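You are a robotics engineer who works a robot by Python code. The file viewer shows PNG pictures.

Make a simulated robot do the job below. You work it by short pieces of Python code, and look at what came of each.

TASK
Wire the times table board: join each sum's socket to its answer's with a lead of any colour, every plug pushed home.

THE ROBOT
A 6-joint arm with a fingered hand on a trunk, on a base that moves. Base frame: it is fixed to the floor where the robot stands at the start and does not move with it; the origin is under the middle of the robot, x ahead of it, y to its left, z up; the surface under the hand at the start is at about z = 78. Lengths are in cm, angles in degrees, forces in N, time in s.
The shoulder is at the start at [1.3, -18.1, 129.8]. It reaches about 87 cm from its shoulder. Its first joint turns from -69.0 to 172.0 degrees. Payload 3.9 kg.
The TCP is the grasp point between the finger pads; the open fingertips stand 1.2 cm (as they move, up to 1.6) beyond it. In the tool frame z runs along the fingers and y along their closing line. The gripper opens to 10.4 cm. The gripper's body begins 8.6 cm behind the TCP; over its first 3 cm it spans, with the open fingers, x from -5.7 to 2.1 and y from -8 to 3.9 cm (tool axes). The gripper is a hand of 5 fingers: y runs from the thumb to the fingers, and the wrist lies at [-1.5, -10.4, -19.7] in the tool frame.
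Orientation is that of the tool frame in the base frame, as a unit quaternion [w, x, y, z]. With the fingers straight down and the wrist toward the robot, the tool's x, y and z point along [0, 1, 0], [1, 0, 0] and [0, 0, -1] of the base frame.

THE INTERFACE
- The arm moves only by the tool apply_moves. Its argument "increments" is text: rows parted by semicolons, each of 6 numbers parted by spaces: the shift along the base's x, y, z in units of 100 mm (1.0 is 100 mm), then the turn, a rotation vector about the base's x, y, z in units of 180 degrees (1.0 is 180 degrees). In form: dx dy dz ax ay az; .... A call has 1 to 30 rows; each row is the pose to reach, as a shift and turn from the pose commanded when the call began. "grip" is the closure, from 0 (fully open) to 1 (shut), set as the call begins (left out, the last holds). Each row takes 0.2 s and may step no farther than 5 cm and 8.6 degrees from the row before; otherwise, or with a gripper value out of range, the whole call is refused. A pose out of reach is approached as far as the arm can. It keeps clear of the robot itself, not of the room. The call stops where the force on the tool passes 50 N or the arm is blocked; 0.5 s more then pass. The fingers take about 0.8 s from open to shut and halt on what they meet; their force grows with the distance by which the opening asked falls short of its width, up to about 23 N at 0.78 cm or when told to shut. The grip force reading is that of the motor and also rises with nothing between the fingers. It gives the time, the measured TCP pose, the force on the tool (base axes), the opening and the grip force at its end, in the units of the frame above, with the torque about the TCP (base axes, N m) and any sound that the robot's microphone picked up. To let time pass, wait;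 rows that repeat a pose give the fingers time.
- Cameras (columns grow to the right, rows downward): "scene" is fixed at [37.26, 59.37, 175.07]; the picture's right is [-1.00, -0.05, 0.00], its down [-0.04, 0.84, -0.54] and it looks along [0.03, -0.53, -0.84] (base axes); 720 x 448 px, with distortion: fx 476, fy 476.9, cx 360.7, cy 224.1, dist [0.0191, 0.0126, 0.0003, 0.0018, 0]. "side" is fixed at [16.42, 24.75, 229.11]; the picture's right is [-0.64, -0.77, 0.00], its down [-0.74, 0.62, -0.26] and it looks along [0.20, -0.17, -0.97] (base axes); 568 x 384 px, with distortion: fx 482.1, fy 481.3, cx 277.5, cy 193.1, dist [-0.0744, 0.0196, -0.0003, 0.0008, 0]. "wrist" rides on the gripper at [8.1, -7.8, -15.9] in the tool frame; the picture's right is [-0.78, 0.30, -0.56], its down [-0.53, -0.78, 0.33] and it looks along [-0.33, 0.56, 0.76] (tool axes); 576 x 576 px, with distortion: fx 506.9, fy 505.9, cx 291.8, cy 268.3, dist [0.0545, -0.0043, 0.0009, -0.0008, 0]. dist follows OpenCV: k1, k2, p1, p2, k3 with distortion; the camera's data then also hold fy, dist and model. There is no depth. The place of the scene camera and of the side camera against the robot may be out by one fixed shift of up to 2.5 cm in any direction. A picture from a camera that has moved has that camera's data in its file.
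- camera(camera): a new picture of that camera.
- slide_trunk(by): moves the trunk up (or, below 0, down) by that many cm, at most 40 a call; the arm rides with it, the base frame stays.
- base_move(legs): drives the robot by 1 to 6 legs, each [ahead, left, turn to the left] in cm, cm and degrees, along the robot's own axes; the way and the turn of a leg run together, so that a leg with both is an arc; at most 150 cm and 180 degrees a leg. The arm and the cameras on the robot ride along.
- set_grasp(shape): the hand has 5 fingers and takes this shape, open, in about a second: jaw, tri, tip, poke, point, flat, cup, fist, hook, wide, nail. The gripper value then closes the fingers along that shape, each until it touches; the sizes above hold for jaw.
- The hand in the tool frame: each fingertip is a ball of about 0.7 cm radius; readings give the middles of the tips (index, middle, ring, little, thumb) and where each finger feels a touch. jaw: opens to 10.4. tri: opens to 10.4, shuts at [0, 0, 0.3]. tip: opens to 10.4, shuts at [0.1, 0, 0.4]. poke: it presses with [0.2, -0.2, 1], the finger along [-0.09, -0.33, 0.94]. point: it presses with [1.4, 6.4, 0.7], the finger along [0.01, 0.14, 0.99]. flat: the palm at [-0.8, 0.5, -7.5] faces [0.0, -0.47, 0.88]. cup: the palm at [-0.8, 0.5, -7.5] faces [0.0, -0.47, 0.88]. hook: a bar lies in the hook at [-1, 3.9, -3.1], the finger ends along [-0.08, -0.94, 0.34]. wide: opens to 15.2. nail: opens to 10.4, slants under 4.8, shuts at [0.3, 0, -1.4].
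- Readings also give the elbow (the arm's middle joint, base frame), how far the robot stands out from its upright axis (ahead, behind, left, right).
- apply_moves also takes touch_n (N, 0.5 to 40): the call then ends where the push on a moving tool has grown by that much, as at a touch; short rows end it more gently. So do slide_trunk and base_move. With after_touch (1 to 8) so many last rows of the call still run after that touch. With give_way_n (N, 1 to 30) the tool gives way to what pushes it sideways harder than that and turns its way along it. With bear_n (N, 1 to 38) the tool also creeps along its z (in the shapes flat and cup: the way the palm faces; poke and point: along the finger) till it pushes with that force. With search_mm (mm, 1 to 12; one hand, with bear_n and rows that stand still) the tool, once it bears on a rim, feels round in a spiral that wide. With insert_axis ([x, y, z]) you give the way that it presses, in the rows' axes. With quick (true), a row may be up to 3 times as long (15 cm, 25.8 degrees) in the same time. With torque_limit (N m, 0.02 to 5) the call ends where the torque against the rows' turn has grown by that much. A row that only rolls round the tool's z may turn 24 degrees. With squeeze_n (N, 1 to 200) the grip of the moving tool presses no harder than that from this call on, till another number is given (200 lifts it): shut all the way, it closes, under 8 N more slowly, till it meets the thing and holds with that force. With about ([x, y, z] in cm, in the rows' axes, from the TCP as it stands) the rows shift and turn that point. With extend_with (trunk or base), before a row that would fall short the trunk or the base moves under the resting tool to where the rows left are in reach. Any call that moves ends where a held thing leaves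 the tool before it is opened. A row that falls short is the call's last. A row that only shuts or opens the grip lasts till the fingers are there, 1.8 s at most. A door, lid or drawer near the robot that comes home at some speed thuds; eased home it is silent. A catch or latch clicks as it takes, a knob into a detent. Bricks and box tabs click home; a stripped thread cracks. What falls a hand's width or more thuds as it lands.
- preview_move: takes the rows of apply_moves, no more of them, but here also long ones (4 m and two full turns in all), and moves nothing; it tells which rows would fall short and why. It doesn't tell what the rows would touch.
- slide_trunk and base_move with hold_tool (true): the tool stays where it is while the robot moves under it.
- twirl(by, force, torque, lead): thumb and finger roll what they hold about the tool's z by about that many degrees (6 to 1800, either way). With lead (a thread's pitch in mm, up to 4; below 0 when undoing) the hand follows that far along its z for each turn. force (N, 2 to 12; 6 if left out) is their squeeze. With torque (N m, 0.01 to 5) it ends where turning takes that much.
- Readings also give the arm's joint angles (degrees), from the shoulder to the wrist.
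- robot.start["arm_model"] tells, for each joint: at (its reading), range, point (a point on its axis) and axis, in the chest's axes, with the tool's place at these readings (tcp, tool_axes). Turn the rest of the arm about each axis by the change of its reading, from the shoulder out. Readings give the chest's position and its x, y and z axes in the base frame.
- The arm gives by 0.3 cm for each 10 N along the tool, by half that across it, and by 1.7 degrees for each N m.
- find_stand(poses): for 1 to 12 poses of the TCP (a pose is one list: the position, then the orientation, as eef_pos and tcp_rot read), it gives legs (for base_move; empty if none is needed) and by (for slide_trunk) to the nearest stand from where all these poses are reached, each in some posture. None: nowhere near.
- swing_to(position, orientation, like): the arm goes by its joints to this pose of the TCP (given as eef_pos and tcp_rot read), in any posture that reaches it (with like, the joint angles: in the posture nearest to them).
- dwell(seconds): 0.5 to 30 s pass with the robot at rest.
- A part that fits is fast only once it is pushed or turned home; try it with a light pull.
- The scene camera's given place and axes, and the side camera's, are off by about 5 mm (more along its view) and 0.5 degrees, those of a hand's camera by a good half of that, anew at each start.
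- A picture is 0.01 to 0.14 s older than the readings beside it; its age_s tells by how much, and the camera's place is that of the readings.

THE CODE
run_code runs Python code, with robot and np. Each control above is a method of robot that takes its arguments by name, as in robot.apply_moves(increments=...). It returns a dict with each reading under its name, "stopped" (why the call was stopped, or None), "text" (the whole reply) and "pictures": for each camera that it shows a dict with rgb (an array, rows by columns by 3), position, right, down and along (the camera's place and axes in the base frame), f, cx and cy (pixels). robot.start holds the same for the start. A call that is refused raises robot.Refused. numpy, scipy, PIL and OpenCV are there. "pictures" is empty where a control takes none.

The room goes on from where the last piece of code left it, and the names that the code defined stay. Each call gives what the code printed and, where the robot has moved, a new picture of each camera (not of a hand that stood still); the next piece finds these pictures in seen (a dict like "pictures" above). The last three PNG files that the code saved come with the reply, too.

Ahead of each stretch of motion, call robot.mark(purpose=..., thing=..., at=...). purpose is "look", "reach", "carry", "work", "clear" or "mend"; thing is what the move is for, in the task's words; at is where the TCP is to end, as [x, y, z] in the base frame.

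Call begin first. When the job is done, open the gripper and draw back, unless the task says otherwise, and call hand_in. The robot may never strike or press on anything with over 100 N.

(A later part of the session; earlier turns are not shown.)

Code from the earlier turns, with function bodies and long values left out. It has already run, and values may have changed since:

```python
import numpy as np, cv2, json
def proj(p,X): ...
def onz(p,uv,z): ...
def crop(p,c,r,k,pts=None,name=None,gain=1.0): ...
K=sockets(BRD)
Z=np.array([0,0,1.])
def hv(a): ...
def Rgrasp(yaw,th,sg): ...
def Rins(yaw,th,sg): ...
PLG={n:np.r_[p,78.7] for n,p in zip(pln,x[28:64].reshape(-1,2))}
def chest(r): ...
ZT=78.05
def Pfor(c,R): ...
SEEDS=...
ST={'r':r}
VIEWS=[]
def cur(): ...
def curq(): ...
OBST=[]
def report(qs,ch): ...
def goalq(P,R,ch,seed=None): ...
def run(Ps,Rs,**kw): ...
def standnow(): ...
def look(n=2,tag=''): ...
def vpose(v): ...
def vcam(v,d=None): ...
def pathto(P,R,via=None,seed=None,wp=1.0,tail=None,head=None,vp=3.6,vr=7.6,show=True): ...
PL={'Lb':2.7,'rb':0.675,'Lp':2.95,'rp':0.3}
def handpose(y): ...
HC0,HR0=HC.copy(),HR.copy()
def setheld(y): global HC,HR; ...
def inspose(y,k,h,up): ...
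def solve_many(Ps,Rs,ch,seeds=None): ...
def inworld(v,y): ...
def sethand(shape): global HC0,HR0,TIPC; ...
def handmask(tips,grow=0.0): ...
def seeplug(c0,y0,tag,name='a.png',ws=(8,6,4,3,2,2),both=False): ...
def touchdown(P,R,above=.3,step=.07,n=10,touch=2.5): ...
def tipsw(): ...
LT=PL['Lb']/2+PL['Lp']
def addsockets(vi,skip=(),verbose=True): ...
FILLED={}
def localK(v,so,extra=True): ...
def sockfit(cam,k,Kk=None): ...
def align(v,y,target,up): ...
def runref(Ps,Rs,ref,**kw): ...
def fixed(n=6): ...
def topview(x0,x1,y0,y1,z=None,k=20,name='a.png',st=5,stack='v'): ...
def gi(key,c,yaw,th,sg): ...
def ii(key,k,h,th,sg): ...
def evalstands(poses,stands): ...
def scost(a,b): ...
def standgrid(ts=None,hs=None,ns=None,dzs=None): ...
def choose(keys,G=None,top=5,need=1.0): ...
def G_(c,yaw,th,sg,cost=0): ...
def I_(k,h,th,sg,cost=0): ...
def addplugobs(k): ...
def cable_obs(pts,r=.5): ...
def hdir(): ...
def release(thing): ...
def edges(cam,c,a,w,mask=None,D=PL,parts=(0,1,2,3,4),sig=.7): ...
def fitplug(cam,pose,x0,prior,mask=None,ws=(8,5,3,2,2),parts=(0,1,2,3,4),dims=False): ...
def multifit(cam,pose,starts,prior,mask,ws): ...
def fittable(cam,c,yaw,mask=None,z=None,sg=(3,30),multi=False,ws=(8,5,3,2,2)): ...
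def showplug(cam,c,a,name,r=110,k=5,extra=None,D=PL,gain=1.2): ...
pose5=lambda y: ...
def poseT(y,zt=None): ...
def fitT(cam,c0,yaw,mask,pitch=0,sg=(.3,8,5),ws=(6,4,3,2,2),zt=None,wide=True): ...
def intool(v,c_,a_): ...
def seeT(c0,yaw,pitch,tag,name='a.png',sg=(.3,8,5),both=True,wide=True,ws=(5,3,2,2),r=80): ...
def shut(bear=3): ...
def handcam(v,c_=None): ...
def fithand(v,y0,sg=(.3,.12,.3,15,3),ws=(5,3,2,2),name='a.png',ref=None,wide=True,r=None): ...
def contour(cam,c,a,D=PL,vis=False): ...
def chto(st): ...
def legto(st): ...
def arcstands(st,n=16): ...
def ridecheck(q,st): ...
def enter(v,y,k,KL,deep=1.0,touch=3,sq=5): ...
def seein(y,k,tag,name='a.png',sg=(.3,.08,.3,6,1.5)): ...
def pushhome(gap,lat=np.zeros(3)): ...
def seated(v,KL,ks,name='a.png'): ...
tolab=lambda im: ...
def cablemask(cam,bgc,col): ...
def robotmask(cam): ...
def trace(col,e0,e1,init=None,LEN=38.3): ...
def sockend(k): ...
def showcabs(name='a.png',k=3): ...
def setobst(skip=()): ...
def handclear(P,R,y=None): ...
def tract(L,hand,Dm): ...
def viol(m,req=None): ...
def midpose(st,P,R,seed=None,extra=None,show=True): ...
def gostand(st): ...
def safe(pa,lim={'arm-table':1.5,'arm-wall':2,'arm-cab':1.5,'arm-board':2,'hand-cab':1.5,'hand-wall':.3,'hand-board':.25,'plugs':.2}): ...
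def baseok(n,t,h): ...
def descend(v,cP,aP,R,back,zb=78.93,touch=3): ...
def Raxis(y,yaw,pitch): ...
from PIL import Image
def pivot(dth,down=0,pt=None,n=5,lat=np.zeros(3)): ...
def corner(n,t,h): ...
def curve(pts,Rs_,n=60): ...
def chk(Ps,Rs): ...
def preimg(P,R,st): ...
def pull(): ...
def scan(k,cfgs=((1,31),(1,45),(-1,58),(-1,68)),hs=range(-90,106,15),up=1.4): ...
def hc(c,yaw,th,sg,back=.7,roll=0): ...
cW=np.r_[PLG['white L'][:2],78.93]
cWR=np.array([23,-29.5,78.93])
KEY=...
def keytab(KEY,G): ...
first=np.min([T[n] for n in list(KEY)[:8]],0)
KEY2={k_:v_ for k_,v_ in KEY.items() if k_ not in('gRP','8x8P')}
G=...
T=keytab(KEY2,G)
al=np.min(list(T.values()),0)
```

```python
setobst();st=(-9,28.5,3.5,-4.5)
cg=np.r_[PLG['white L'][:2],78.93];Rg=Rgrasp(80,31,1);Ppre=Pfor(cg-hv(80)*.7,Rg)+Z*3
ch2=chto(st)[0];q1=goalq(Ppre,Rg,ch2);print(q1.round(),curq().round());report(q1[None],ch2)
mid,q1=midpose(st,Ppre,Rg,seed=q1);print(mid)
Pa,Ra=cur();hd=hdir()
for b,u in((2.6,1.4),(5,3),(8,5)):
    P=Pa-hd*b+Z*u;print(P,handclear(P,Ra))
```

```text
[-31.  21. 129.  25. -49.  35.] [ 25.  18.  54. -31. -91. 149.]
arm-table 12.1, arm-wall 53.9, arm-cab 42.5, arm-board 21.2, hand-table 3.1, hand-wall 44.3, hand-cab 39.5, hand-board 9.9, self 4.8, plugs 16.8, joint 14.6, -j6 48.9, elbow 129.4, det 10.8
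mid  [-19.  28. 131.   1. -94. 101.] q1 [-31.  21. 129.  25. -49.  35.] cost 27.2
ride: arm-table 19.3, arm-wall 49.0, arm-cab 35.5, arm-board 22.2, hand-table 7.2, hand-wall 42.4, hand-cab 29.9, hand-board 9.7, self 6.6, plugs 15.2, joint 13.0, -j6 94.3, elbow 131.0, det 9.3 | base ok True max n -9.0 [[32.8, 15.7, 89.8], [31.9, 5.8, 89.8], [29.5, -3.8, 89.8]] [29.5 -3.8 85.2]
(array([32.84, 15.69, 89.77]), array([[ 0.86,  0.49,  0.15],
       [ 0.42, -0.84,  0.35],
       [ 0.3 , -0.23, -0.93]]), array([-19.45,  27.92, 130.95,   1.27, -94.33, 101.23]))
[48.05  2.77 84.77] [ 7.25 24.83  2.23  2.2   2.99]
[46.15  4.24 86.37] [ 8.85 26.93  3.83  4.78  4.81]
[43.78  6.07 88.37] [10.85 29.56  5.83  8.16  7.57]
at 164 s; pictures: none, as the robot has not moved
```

```python
Pe=Ppre+Z*1.0;Pm,Rm=preimg(Pe,Rg,st);qm=goalq(Pe,Rg,ch2,q1);print(Pm,qm.round());ridecheck(qm,st)
pa=pathto(Pm,Rm,seed=qm,head=-hd*3.2+Z*1.9,wp=.7);ok=safe(pa);print(ok)
if ok:
    rr=release('pink plug in the 49 socket')
    pa=pathto(Pm,Rm,seed=qm,head=-hd*3.2+Z*1.9,wp=.7,show=False)
    n0=4
    robot.mark(purpose='reach',thing='left plug of the white lead',at=Ppre.round(1).tolist())
    rr=run(*pa)
    v=look(3,'after 49')
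```

```text
[27.56 28.7  86.15] [-32.  22. 131.  25. -50.  37.]
ride: arm-table 17.4, arm-wall 53.4, arm-cab 40.7, arm-board 23.9, hand-table 8.7, hand-wall 44.3, hand-cab 36.8, hand-board 11.6, self 5.1, plugs 17.2 | base ok True max n -9.0 [[27.6, 28.7, 86.1], [28.3, 22.5, 86.1], [28.5, 16.3, 86.1], [28.1, 10.1, 86.1]]
q0 [ 20.  17.  67. -31. -99. 147.] q1 [-32.  22. 131.  25. -50.  37.]
arm-table 13.0, arm-wall 29.9, arm-cab 27.5, arm-board 8.9, hand-table 7.4, hand-wall 25.4, hand-cab 22.7, hand-board 2.4, self 3.0, plugs 2.8, joint 12.9, -j6 49.9, elbow 67.0, det 10.1
[[47.6, 3.1, 85.3], [45.8, 6.0, 84.9], [43.3, 9.2, 85.0], [40.7, 12.5, 85.2], [38.0, 16.0, 85.4], [35.4, 19.4, 85.6], [32.9, 22.7, 85.7], [30.2, 26.0, 85.9]]
22 rows; preview: every row is in reach
True
t 165.3 stop None P [50.25, 1.05, 83.57] F [0.3, 0.1, -0.2] T [0.0, 0.0, -0.02] w 2.46 0.1 q [ 24.  18.  56. -31. -92. 149.]
    mean force : [-0.46, 0.69, -0.48]
    joints allow a turn about the tool's z of : [30.0, -140.0]
    stops so far : 1
t 170.9 stop None P [27.59, 28.7, 86.2] F [-0.7, -0.3, -0.6] T [0.0, -0.02, 0.02] w 2.41 0.0 q [-32.  22. 132.  24. -51.  37.]
    joints allow a turn about the tool's z of : [30.0, -150.0]
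    stops so far : 1
at 171 s; pictures: scene, wrist, side
```

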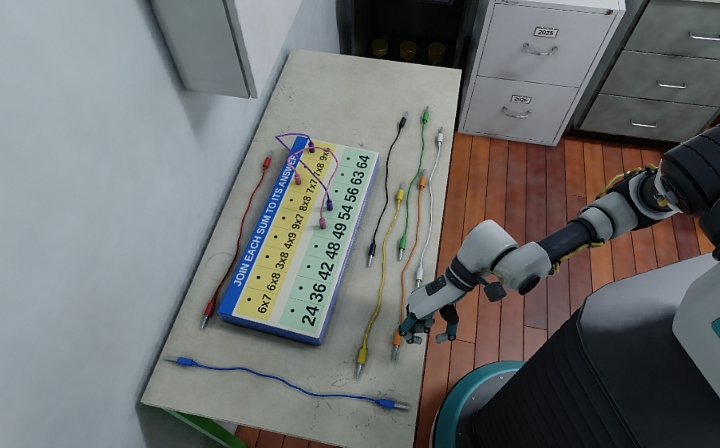

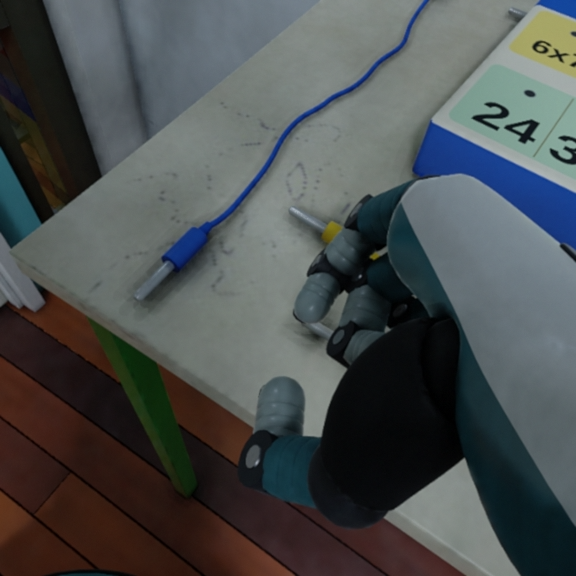

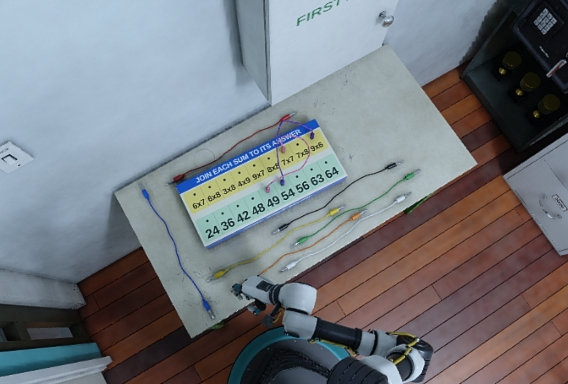

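```python
rr=gostand(st)
c2,a2,yT=seeT(PLG['white L'],80,0,'whiteL pre',sg=(.4,8,5));print(c2-PLG['white L'])
```

```text
t 172.7 stop None P [28.27, 9.76, 86.24] F [-0.4, 0.1, 0.5] T [0.01, 0.02, -0.02] w 2.41 0.1 q [-32.  22. 132.  25. -51.  37.]
    stops so far : 1
t 173.9 stop None P [28.19, 9.8, 81.67] F [0.3, 0.3, -0.3] T [0.02, -0.01, 0.0] w 2.41 0.1 q [-32.  22. 132.  24. -50.  37.]
    stops so far : 1
stand [-8.9  28.26  3.6  -4.58]
whiteL pre plug [27.86 10.34 78.81] yaw 80.2 pitch 1.6 (61, 0.4, 39.0) in tool [-0.96 -0.13  2.77 32.85 -0.4 ]
[-0.18  0.07  0.06]
at 174 s; pictures: scene, wrist, side, a.png
```

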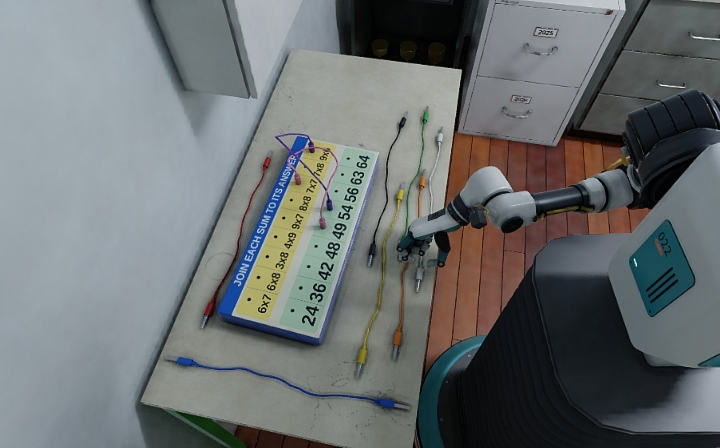

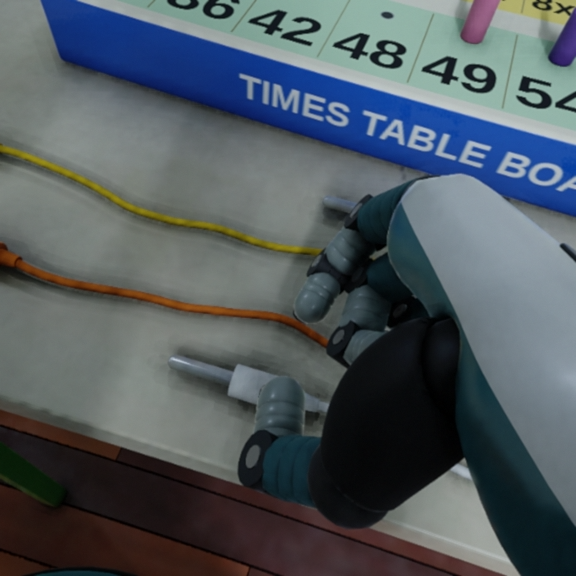

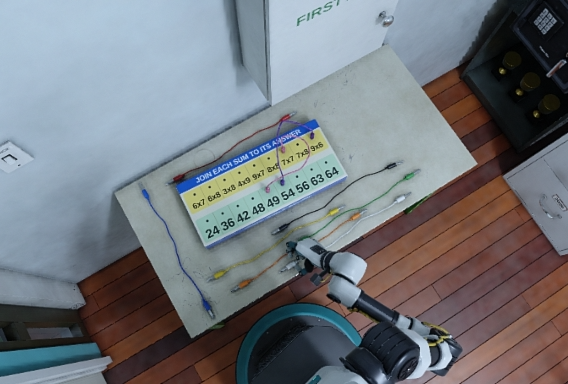

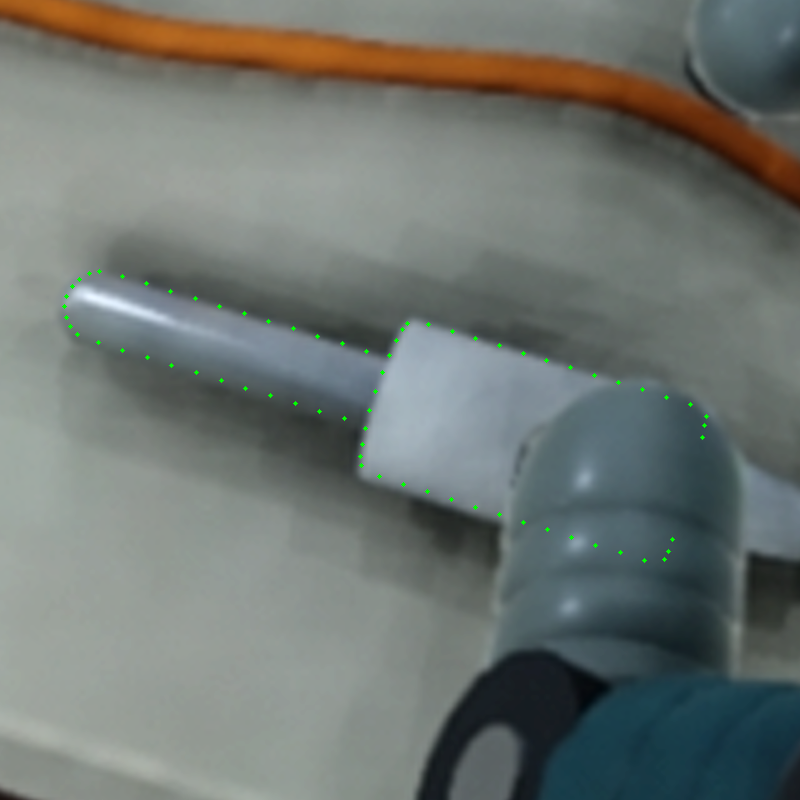

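```python
def lowparts(P,R,lim=1.5):
    C=HC0@R.T+P;h=C[:,2]-HR0-ZT
    return [(C[i,:2].round(1).tolist(),round(float(h[i]),2),round(float(HR0[i]),1)) for i in np.argsort(h) if h[i]<lim]
cam=vcam(VIEWS[-1]);print('orange',[onz(cam,np.array(u,float),78.3).round(1).tolist() for u in((200,308),(270,316),(300,327),(325,341))], ZT)
for th in(24,28,31):
    R=Rgrasp(yT[2],th,1);P=Pfor(np.r_[c2[:2],78.93]-a2*.7,R);print(th,lowparts(P,R))
for th in(24,28,31):
    for h in(5,15):
        R=Rins(h,th,1);P=Pfor(K[15]+Z*1.4,R);print(th,h,handclear(P,R),solve_many(P[None],R[None],chest(ST['r']),SEEDS))
```

```text
orange [[31.5, 14.0, 78.3], [31.7, 10.6, 78.3], [31.3, 9.1, 78.3], [30.8, 7.8, 78.3]] 78.10216191991609
24 [([29.8, 9.3], 0.15, 0.7), ([25.9, 9.9], 0.17, 0.7), ([31.1, 8.8], 0.35, 0.8), ([23.6, 9.9], 0.76, 0.8), ([29.1, 5.8], 0.77, 0.9), ([27.9, 4.2], 1.07, 0.8), ([30.5, 7.4], 1.13, 0.9), ([27.9, 7.9], 1.17, 0.8), ([27.1, 6.2], 1.23, 0.8), ([26.7, 4.8], 1.5, 0.7)]
28 [([29.8, 9.3], 0.15, 0.7), ([25.9, 9.9], 0.17, 0.7), ([31.1, 8.8], 0.34, 0.8), ([29.1, 5.7], 0.52, 0.9), ([27.9, 4.2], 0.69, 0.8), ([23.6, 9.9], 0.73, 0.8), ([27.1, 6.2], 0.99, 0.8), ([30.5, 7.3], 1.0, 0.9), ([27.9, 7.9], 1.05, 0.8), ([26.7, 4.7], 1.15, 0.7)]
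31 [([29.8, 9.3], 0.14, 0.7), ([25.9, 9.9], 0.17, 0.7), ([31.1, 8.8], 0.32, 0.8), ([29.1, 5.7], 0.33, 0.9), ([27.9, 4.2], 0.41, 0.8), ([23.6, 9.8], 0.7, 0.8), ([27.1, 6.1], 0.8, 0.8), ([26.7, 4.6], 0.88, 0.7), ([30.5, 7.3], 0.91, 0.9), ([27.9, 7.8], 0.96, 0.8)]
24 5 [ 3.29 26.66  0.78  0.86  1.9 ] (array([1.71]), array([[   4.09,   49.21,   78.97,  118.6 ,  -50.19, -155.02]]))
24 15 [ 3.29 25.98  0.78  1.41  1.82] (array([1.44]), array([[  12.65,   47.04,   68.04,  117.26,  -66.88, -161.35]]))
28 5 [ 4.55 26.65  0.77  0.85  1.75] (array([1.98]), array([[   4.84,   49.17,   80.36,  113.26,  -51.39, -147.83]]))
28 15 [ 4.55 25.95  0.77  1.39  1.69] (array([1.79]), array([[  13.24,   47.01,   69.69,  113.01,  -67.54, -155.5 ]]))
31 5 [ 5.49 26.64  0.77  0.83  1.59] (array([2.21]), array([[   5.64,   48.98,   81.09,  109.4 ,  -52.83, -142.74]]))
31 15 [ 5.49 25.93  0.77  1.37  1.62] (array([2.07]), array([[  13.91,   46.83,   70.62,  109.78,  -68.48, -151.27]]))
at 174 s; pictures: none, as the robot has not moved
```

```python
Rg=Rgrasp(yT[2],28,1)
robot.mark(purpose='reach',thing='left plug of the white lead',at=Pfor(c2,Rg).round(1).tolist())
rr=descend(VIEWS[-1],c2,a2,Rg,.7)
rr=shut()
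v=look(2,'whiteL held');y0=intool(v,c2,a2);print(y0);y0[1]=-.12;yh0=fithand(v,y0,sg=(.15,.06,.15,2,1.5));setheld(yh0)
```

```text
clear [ 0.13 44.46 10.06 17.2  18.59]
t 176.8 stop None P [28.28, 10.19, 77.44] F [-0.3, 0.0, -1.2] T [0.0, -0.01, 0.03] w 2.41 0.1 q [-29.  14. 126.  22. -50.  28.]
    joints allow a turn about the tool's z of : [20.0, -150.0]
    stops so far : 1
target [27.92 10.12 77.58] tips [[30.0, 9.37, 78.7], [26.22, 10.05, 78.89]]
t 179.1 stop None P [28.33, 10.17, 77.42] F [-0.8, -0.5, 2.9] T [-0.01, 0.0, 0.02] w 0.81 5.1 q [-29.  14. 126.  22. -50.  28.]
    mean force : [-0.62, -0.24, 3.43]
    touch : [[0.35, 0.6, -1.33], None, None, None, [0.12, -0.72, -1.42]]
    joints allow a turn about the tool's z of : [20.0, -150.0]
    stops so far : 1
[0.37, 0.98, -1.35] [0.32, -1.3, -1.47] [[29.23821094536908, 9.70380066190225, 78.79025948486738], [26.97383727436967, 9.991245783171054, 78.86297248469151]]
[ 0.73 -0.38 -1.16 29.43 -0.05]
in hand [ 0.85 -0.13 -1.18 29.31 -0.98] (57, 0.41, 37.1) tip [ 4.64 -0.2   0.95] pinch [ 0.34 -0.16 -1.41]
at 179 s; pictures: scene, wrist, side, a.png
```

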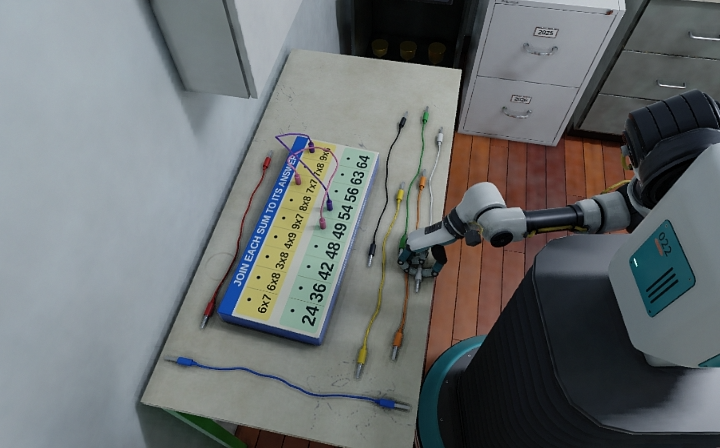

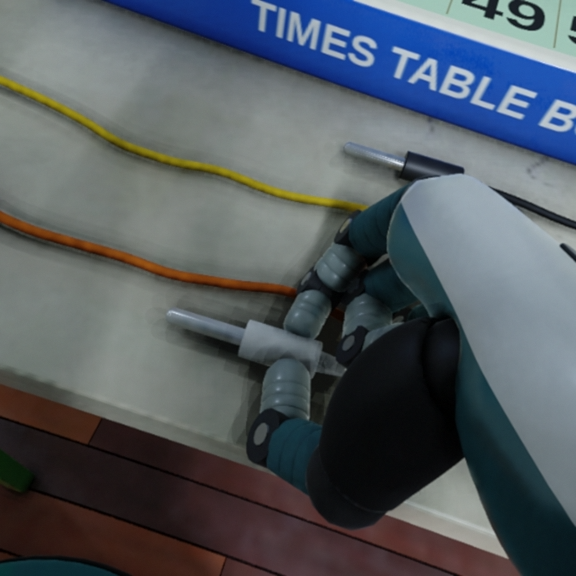

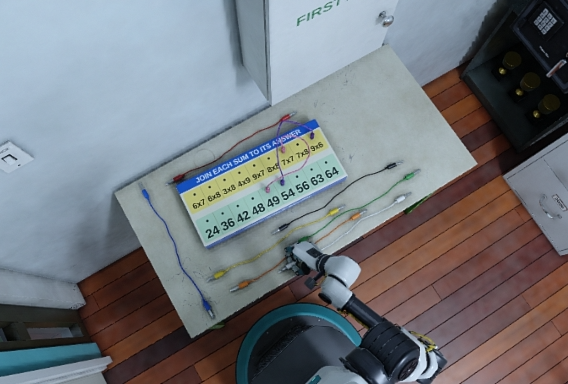

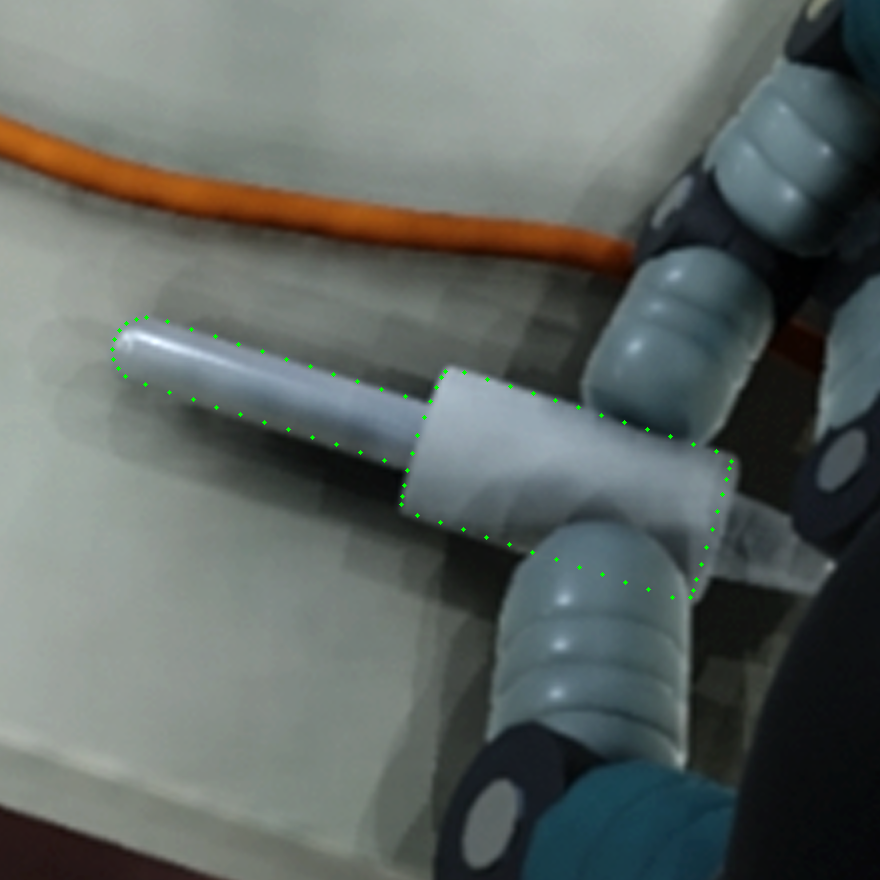

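```python
Ph,Rh=inspose(yh0,15,12,1.0)
pa=pathto(Ph,Rh,seed=[10,48,73,113,-62,-152],head=Z*1.8,tail=Z*1.2-hv(12)*1.2,via=[(34,0,87)],wp=.7,vp=2.6);print(safe(pa))
def cordinfo(pa,y,anchor,step=3):
    c_,a_=handpose(y)
    for p,R in list(zip(*pa))[::step]:
        d=anchor-p;print(p.round(1),'exit',(-R@a_).round(2),'d %.0f'%np.linalg.norm(d),'anchor in tool',(R.T@d/np.linalg.norm(d)).round(2),handclear(p,R).round(1))
cordinfo(pa,yh0,PLG['white R'])
```

```text
q0 [-30.  17. 128.  22. -51.  31.] q1 [   5.   58.   84.  120.  -58. -145.]
arm-table 11.1, arm-wall 33.1, arm-cab 20.9, arm-board 10.5, hand-table 1.8, hand-wall 27.2, hand-cab 19.9, hand-board 2.0, self 3.4, plugs 1.2, joint 15.6, -j6 51.0, elbow 84.1, det 8.2
[[28.3, 10.2, 79.2], [30.2, 7.8, 81.0], [32.1, 5.2, 83.0], [34.0, 2.5, 84.7], [36.3, -0.1, 86.2], [38.9, -2.6, 87.4], [41.9, -5.0, 88.3], [45.1, -7.0, 89.1]]
23 rows; preview: every row is in reach
True
[28.3 10.2 78.3] exit [-0.15 -0.99  0.02] d 41 anchor in tool [-0.88  0.01 -0.48] [ 0.9 44.1  9.7 16.8 18. ]
[29.7  8.3 80.6] exit [ 0.11 -0.98  0.15] d 40 anchor in tool [-0.9  -0.3  -0.31] [ 3.1 42.5  8.2 15.1 15.9]
[31.7  5.7 82.6] exit [ 0.41 -0.85  0.33] d 38 anchor in tool [-0.73 -0.67 -0.09] [ 5.1 41.   7.5 13.7 13. ]
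[34.1  2.5 84.7] exit [ 0.62 -0.61  0.5 ] d 36 anchor in tool [-0.37 -0.93  0.08] [ 7.2 38.1  6.6 11.1  9.5]
[37.2 -1.1 86.7] exit [ 0.67 -0.33  0.66] d 34 anchor in tool [ 0.12 -0.99  0.11] [ 9.1 35.3  6.1  9.2  7. ]
[41.3 -4.5 88.1] exit [ 0.53 -0.12  0.84] d 34 anchor in tool [ 0.54 -0.84 -0.07] [10.4 32.4  5.3  7.8  3.5]
[45.6 -7.3 89.2] exit [ 0.23 -0.02  0.97] d 35 anchor in tool [ 0.71 -0.59 -0.39] [11.2 29.7  6.2  5.3  1.6]
[48.7 -8.4 89.1] exit [-0.  0.  1.] d 36 anchor in tool [ 0.66 -0.44 -0.61] [ 9.9 26.5  5.8  3.5 -0.2]
at 179 s; pictures: scene, wrist, side
```

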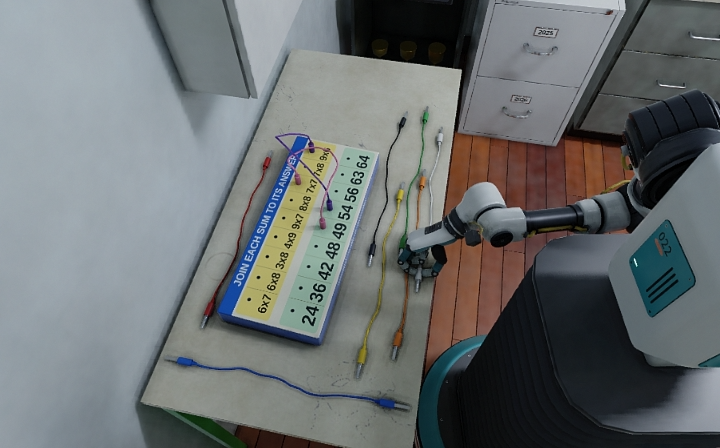

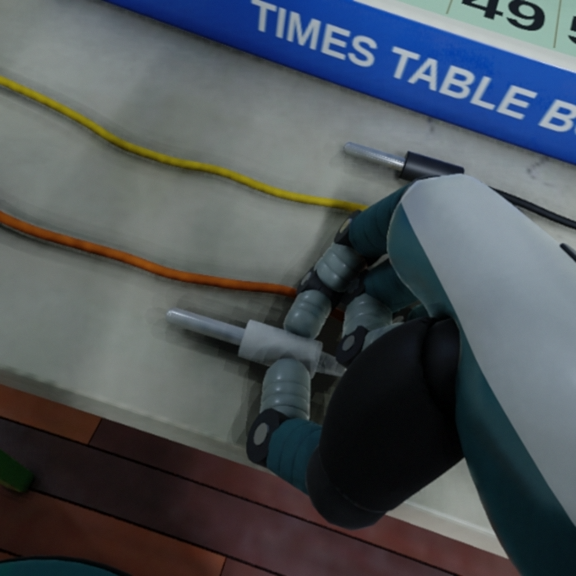

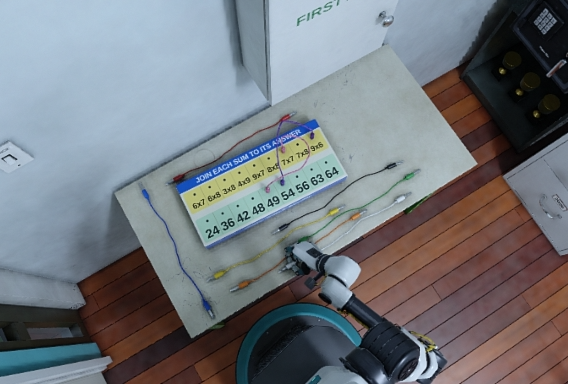

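```python
def hover(y,k,tag,sg=(.15,.06,.15,8,2)):
    v=look(3,tag);yh=fithand(v,y,sg=sg,name='b.png')
    so=addsockets(len(VIEWS)-1,skip=tuple(FILLED));KL=K
    if so:KL,e,res=localK(v,so);print('corr',e,'res',np.abs(res).max())
    cw,aw=inworld(v,yh);print('tip-socket',cw+aw*LT-KL[k],aw);setheld(yh);return v,yh,KL
robot.mark(purpose='carry',thing='white lead to the 56 socket',at=Ph.round(1).tolist())
rr=run(*pa)
v,yh,KL=hover(yh0,15,'whiteL hover')
```

```text
t 184.8 stop None P [48.97, -8.24, 88.61] F [-0.2, 0.0, -0.1] T [0.02, -0.04, 0.01] w 0.78 5.2 q [   7.   54.   83.  116.  -59. -144.]
    touch : [[0.33, 0.49, -1.16], None, None, None, [0.22, -0.75, -1.26]]
    joints allow a turn about the tool's z of : [50.0, -80.0]
    stops so far : 1
in hand [ 0.82 -0.18 -1.13 28.54 -1.14] (68, 0.26, 50.1) tip [ 4.64 -0.26  0.95] pinch [ 0.35 -0.12 -1.39]
socket px off {5: [-1.2, 0.7], 12: [-0.6, 0.1], 15: [-0.6, 0.4], 16: [-1.3, 1.3]}
corr [-0.02 -0.04  0.02 -0.05  0.07 -0.03] res 0.3
tip-socket [-0.13 -0.05  1.14] [-0.02 -0.01 -1.  ]
at 185 s; pictures: scene, wrist, side, b.png
```

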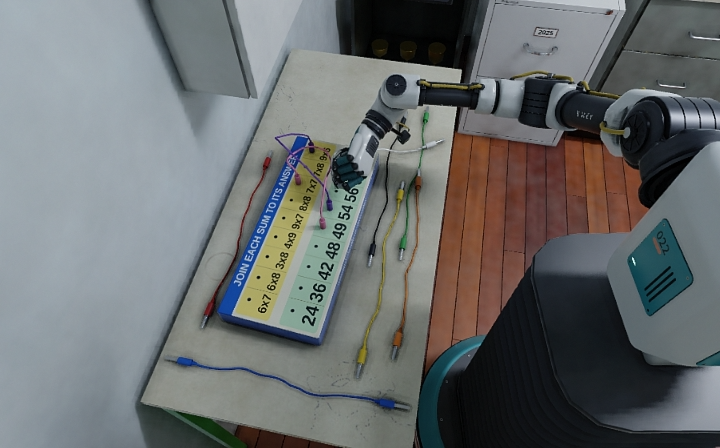

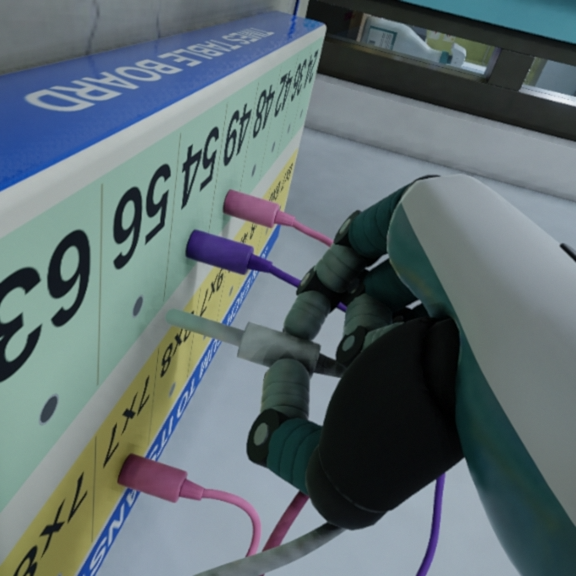

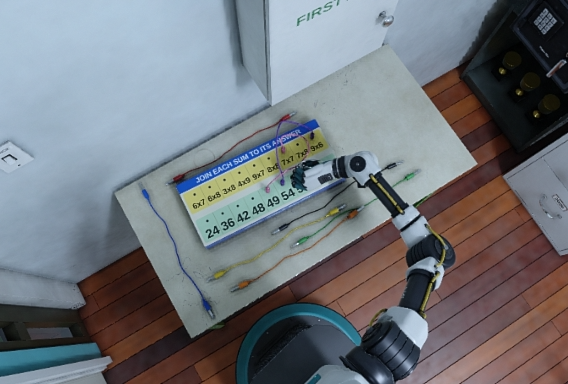

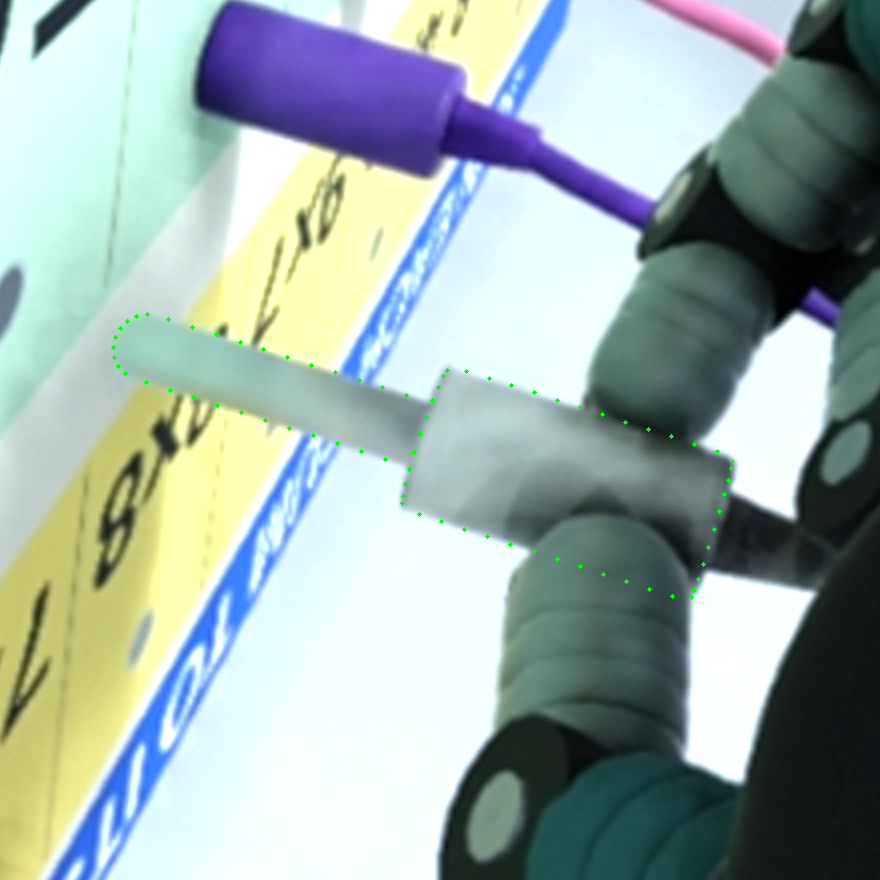

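```python
P_,R_,_=align(v,yh,KL[15],-3.5);print(handclear(P_,R_));chk(P_[None],R_[None])
rr=enter(v,yh,15,KL,deep=1.0)
y3=seein(yh,15,'whiteL in')
v=VIEWS[-1];cw,aw=inworld(v,y3);gap=(cw+aw*PL['Lb']/2)[2]-ST['KL'][15][2]
if gap<2.45:
    ok=pushhome(gap);print(ok,handclear(*cur()))
    if ok: rr=pull()
```

```text
[ 4.68 26.17  0.87  1.16  1.55]
arm-table 9.0, arm-wall 32.2, arm-cab 21.1, arm-board 4.6, hand-table 1.5, hand-wall 26.2, hand-cab 23.5, hand-board -3.5, self 11.7, plugs 1.2, joint 19.9, -j6 62.5, elbow 73.7, det 22.8
hand [ 4.68 26.17  0.87  1.16  1.55] q end [  10.   48.   74.  114.  -63. -152.]
t 186.8 stop stopped in row 8: the force on the tool changed by as much as was asked; the commanded pose now lies on the row's line, as far along as the tool got P [49.02, -8.37, 87.49] F [0.4, 0.0, 0.6] T [-0.01, -0.01, 0.01] w 0.78 5.2 q [   8.   53.   81.  116.  -59. -147.]
    touch : [[0.28, 0.47, -1.22], None, None, None, [0.25, -0.78, -1.33]]
    joints allow a turn about the tool's z of : [60.0, -80.0]
    stops so far : 1
    stopped in row 8 : the force on the tool changed by as much as was asked; the commanded pose now lies on the row's line, as far along as the tool got
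below touch pose [0.03 0.05 0.16]
in hand [ 0.78 -0.22 -1.22 28.47 -1.02] (67, 0.51, 45.6) tip [ 4.61 -0.3   0.85] pinch [ 0.35 -0.12 -1.39]
tip-socket [-0.02 -0.1   0.05] axis [ 0. -0. -1.] gap under body 3.05 n 2
at 187 s; pictures: scene, wrist, side, a.png
```

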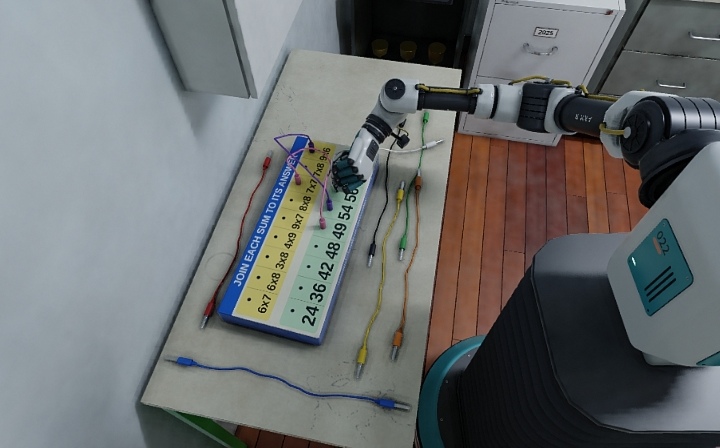

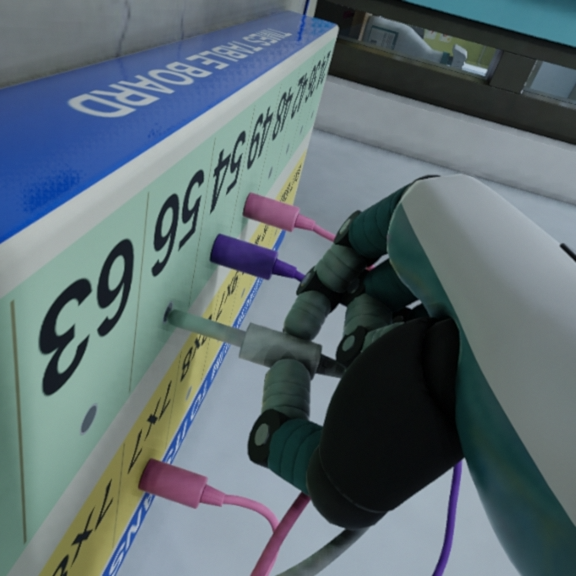

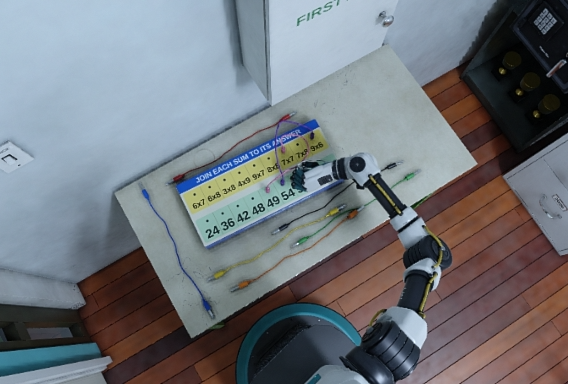

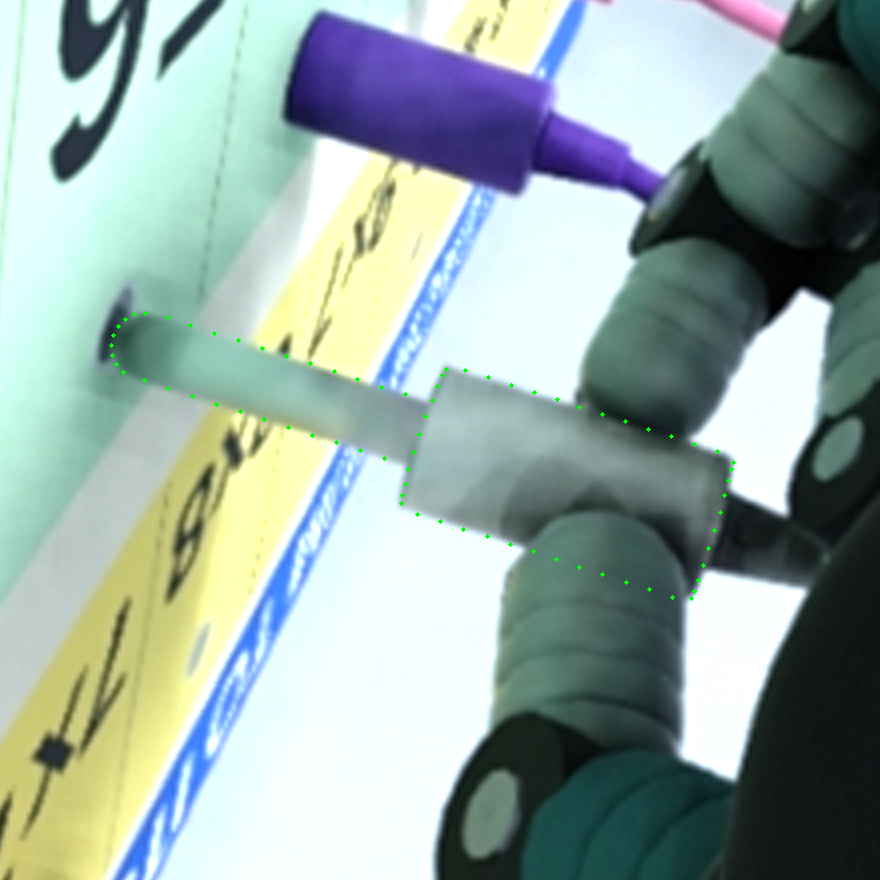

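```python
Pa,Ra=cur();lat=np.array([-.06,.12,0])
Ps=[Pa+lat]+[Pa+lat-Z*.135*i for i in range(1,9)]
robot.mark(purpose='work',thing='plug into the 56 socket',at=(Pa-Z*3).round(1).tolist())
rr=run(np.array(Ps),np.array([Ra]*9),touch_n=4.5)
y3=seein(yh,15,'whiteL in')
v=VIEWS[-1];cw,aw=inworld(v,y3);gap=(cw+aw*PL['Lb']/2)[2]-ST['KL'][15][2]
if gap<2.45:
    ok=pushhome(gap);print(ok,handclear(*cur()))
    if ok: rr=pull()
```

```text
t 189.1 stop None P [48.94, -8.17, 86.51] F [-0.1, -0.7, 4.6] T [-0.01, 0.03, 0.03] w 0.79 4.6 q [   8.   51.   80.  115.  -60. -148.]
    touch : [[0.2, 0.47, -1.13], None, None, None, [0.23, -0.81, -1.06]]
    joints allow a turn about the tool's z of : [60.0, -70.0]
    stops so far : 1
in hand [ 0.81 -0.2  -1.04 29.52 -2.27] (49, 0.62, 26.6) tip [ 4.6  -0.37  1.1 ] pinch [ 0.34 -0.11 -1.39]
tip-socket [ 0.23  0.03 -1.02] axis [ 0.02 -0.02 -1.  ] gap under body 1.97 n 1
t 192.3 stop None P [48.85, -8.4, 84.4] F [-3.4, -6.4, 13.7] T [-0.05, 0.14, 0.05] w 0.66 20.6 q [  10.   49.   75.  115.  -62. -152.]
    touch : [[0.3, 0.42, -0.97], None, None, None, [0.28, -0.76, -1.06]]
    joints allow a turn about the tool's z of : [60.0, -70.0]
    stops so far : 1
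t 193.1 stop None P [48.91, -8.35, 84.05] F [-3.2, -5.7, 11.8] T [-0.06, 0.13, 0.05] w 0.66 20.2 q [  10.   48.   75.  114.  -62. -151.]
    touch : [[0.3, 0.47, -1.05], None, None, None, [0.31, -0.91, -1.03]]
    joints allow a turn about the tool's z of : [60.0, -70.0]
    stops so far : 1
t 194.0 stop None P [48.88, -8.29, 83.71] F [-2.3, -6.6, 11.4] T [-0.08, 0.08, 0.05] w 0.66 19.9 q [  10.   48.   75.  113.  -62. -152.]
    touch : [[0.48, 0.49, -1.03], None, None, None, [0.43, -0.93, -1.11]]
    joints allow a turn about the tool's z of : [60.0, -70.0]
    stops so far : 1
t 194.9 stop None P [48.78, -8.32, 83.4] F [-1.9, -5.7, 12.1] T [-0.09, 0.09, 0.02] w 0.66 20.1 q [  10.   47.   74.  113.  -62. -153.]
    touch : [[0.47, 0.53, -1.12], None, None, None, [0.56, -1.02, -0.94]]
    joints allow a turn about the tool's z of : [60.0, -70.0]
    heard : snap
    stops so far : 1
t 195.6 stop None P [48.79, -8.32, 83.35] F [-4.6, -6.5, 16.7] T [-0.02, 0.18, -0.03] w 0.71 20.1 q [  10.   47.   73.  113.  -63. -153.]
    touch : [[0.46, 0.51, -1.02], None, None, None, [0.53, -0.93, -0.95]]
    joints allow a turn about the tool's z of : [60.0, -60.0]
    stops so far : 1
pushed 3.16 heard [None, None, None, 'snap', None]
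True [ 3.84 26.41  0.08  1.46  2.39]
t 196.4 stop None P [48.79, -8.35, 83.47] F [-2.8, -2.0, -6.7] T [0.12, -0.11, 0.02] w 0.6 20.1 q [   9.   48.   75.  114.  -62. -152.]
    touch : [[0.64, 0.48, -0.95], None, None, None, [0.43, -0.84, -1.13]]
    joints allow a turn about the tool's z of : [60.0, -70.0]
    stops so far : 1
pull moved [ 0.   -0.03  0.12] F [-2.8, -2.0, -6.7]
at 196 s; pictures: scene, wrist, side, a.png
```

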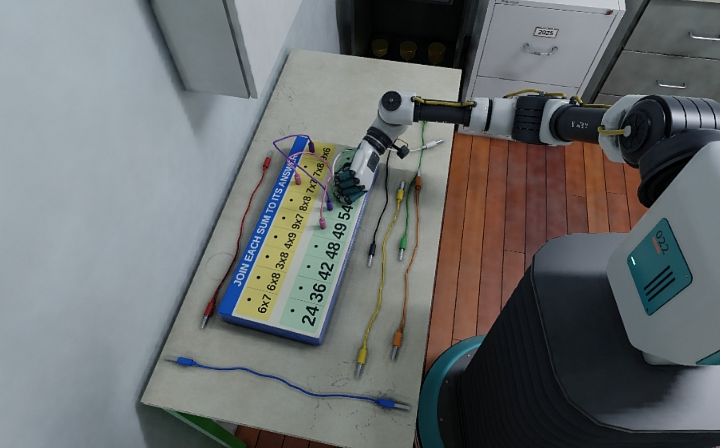

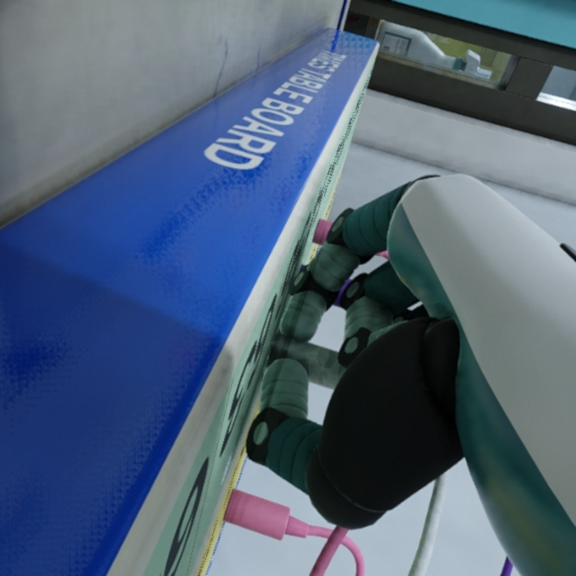

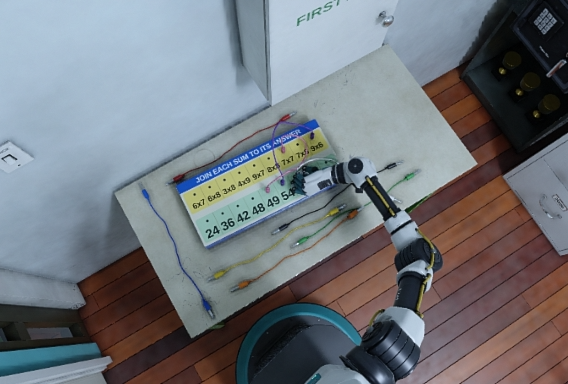

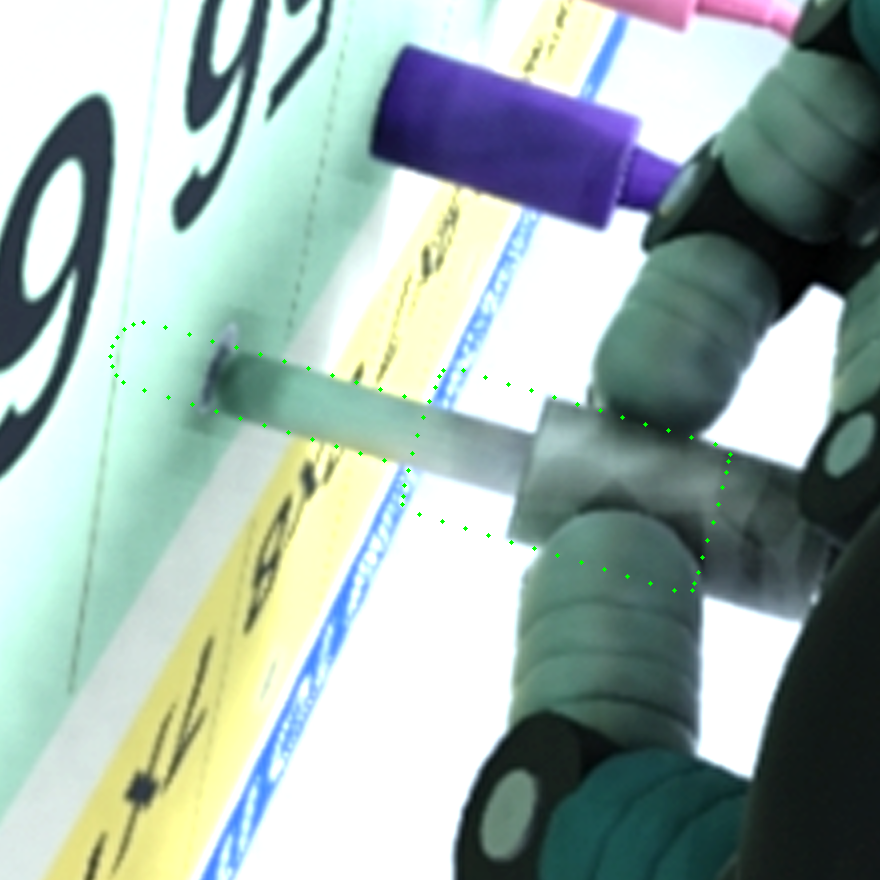

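```python
def pinchw(v):
    P,R=vpose(v);return P+R@v['tips'][[0,4]].mean(0)
v=look(3,'whiteL seated')
for v_ in VIEWS[-4:]:print(v_['tag'],(pinchw(v_)-K[15]).round(2),v_['tips'][[0,4]].round(2).tolist())
t_=ST['r']['touch'];P,R=cur();print('touch mid',P+R@np.mean([t_[0],t_[4]],0)-K[15])
ims=[]
for v_ in VIEWS[-4:-1]:
    cam=vcam(v_);an=np.linspace(0,2*np.pi,16,endpoint=False);ring=K[15]+.4*np.c_[np.cos(an),np.sin(an),0*an]
    o,_=crop(cam,proj(cam,K[15])+[6,3],20,14,proj(cam,K[15:16]),gain=1.3);ims.append(o)
Image.fromarray(np.hstack(ims)).save('a.png')
for v_ in VIEWS[-4:-1]:print(vcam(v_)['position']-K[15])
```

```text
whiteL hover [-0.07 -0.03  6.02] [[0.39, 1.06, -1.3], [0.32, -1.3, -1.47]]
whiteL in [ 0.06 -0.06  4.84] [[0.39, 1.06, -1.3], [0.32, -1.3, -1.47]]
whiteL in [0.02 0.18 3.89] [[0.39, 1.06, -1.3], [0.28, -1.29, -1.47]]
whiteL seated [-0.19 -0.15  0.79] [[0.57, 0.88, -1.41], [0.3, -1.34, -1.48]]
touch mid [-0.07 -0.05  0.37]
[-15.07 -11.12   6.38]
[-14.93 -11.16   4.88]
[-14.96 -10.96   3.89]
at 196 s; pictures: a.png
```

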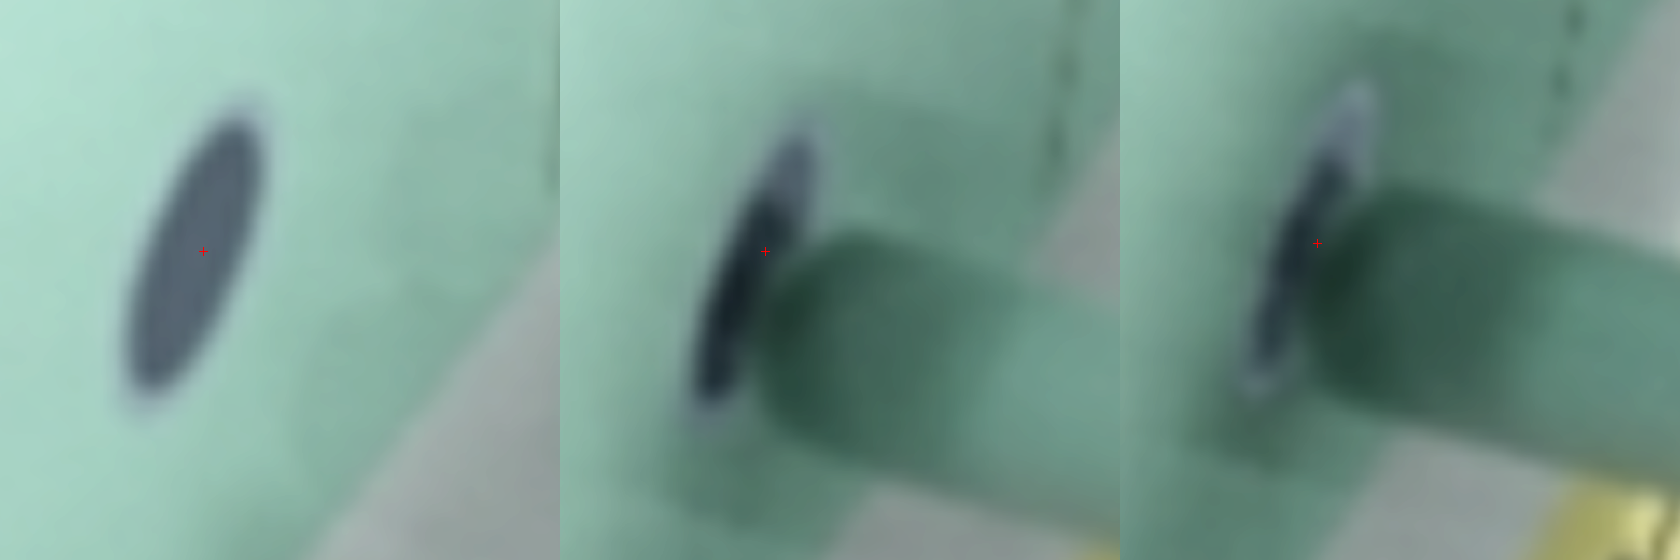

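```python
def fitP(v,y,name=None,slip=False,sg=(.2,.015,.2,8,.4),yy=-.12,ps=0):
    y=np.array(y,float);y[1]=yy;y[4]=ps;c_,a_=handpose(y);best=None;cam=handcam(v);mk=handmask(v['tips'],.06)
    for s in((0,.35,.7,1.05,1.4) if slip else (0,)):
        y0=y.copy();y0[:3]-=a_*s
        st_=[y0]+[y0+d for d in([0,0,0,3,0],[0,0,0,-3,0])]
        yy_,qq=multifit(cam,handpose,st_,lambda z:(z-y0)/sg,mk[0],(5,3,2,2))
        if best is None or qq[2]>best[1][2]:best=(yy_,qq)
    y,qq=best;c_,a_=handpose(y);print('in hand',y,qq,'tip',c_+a_*LT)
    r=110 if a_[0]>0 else 55
    if name:showplug(cam,c_,a_,name,r,440//r,gain=1.1)
    return y
for v_ in VIEWS[-4:-1]:
    y_=fitP(v_,yh0,slip=True);cw,aw=inworld(v_,y_);print(v_['tag'],'tip-K',cw+aw*LT-K[15],aw)
i0=[i for i,v_ in enumerate(VIEWS) if v_['tag']=='whiteL held'][0];y_=fitP(VIEWS[i0],yh0);print(inworld(VIEWS[i0],y_),c2,a2)
```

```text
in hand [ 0.8  -0.13 -1.   29.75 -0.37] (63, 0.29, 47.2) tip [ 4.57 -0.15  1.16]
whiteL hover tip-K [0.04 0.04 1.09] [-0.    0.01 -1.  ]
in hand [ 0.72 -0.13 -1.02 29.15 -0.44] (65, 0.38, 42.1) tip [ 4.52 -0.16  1.1 ]
whiteL in tip-K [ 0.25  0.01 -0.  ] [ 0.01  0.01 -1.  ]
in hand [-0.09 -0.13 -1.46 33.47 -0.35] (52, 0.4, 31.7) tip [ 3.54 -0.15  0.94]
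whiteL in tip-K [ 0.53  0.31 -0.04] [ 0.08  0.03 -1.  ]
in hand [ 0.85 -0.12 -1.16 30.4  -0.28] (57, 0.5, 34.6) tip [ 4.6  -0.14  1.04]
(array([28.13, 10.4 , 78.87]), array([ 0.17,  0.99, -0.04])) [27.86 10.34 78.81] [ 0.17  0.98 -0.03]
at 196 s; pictures: none, as the robot has not moved
```

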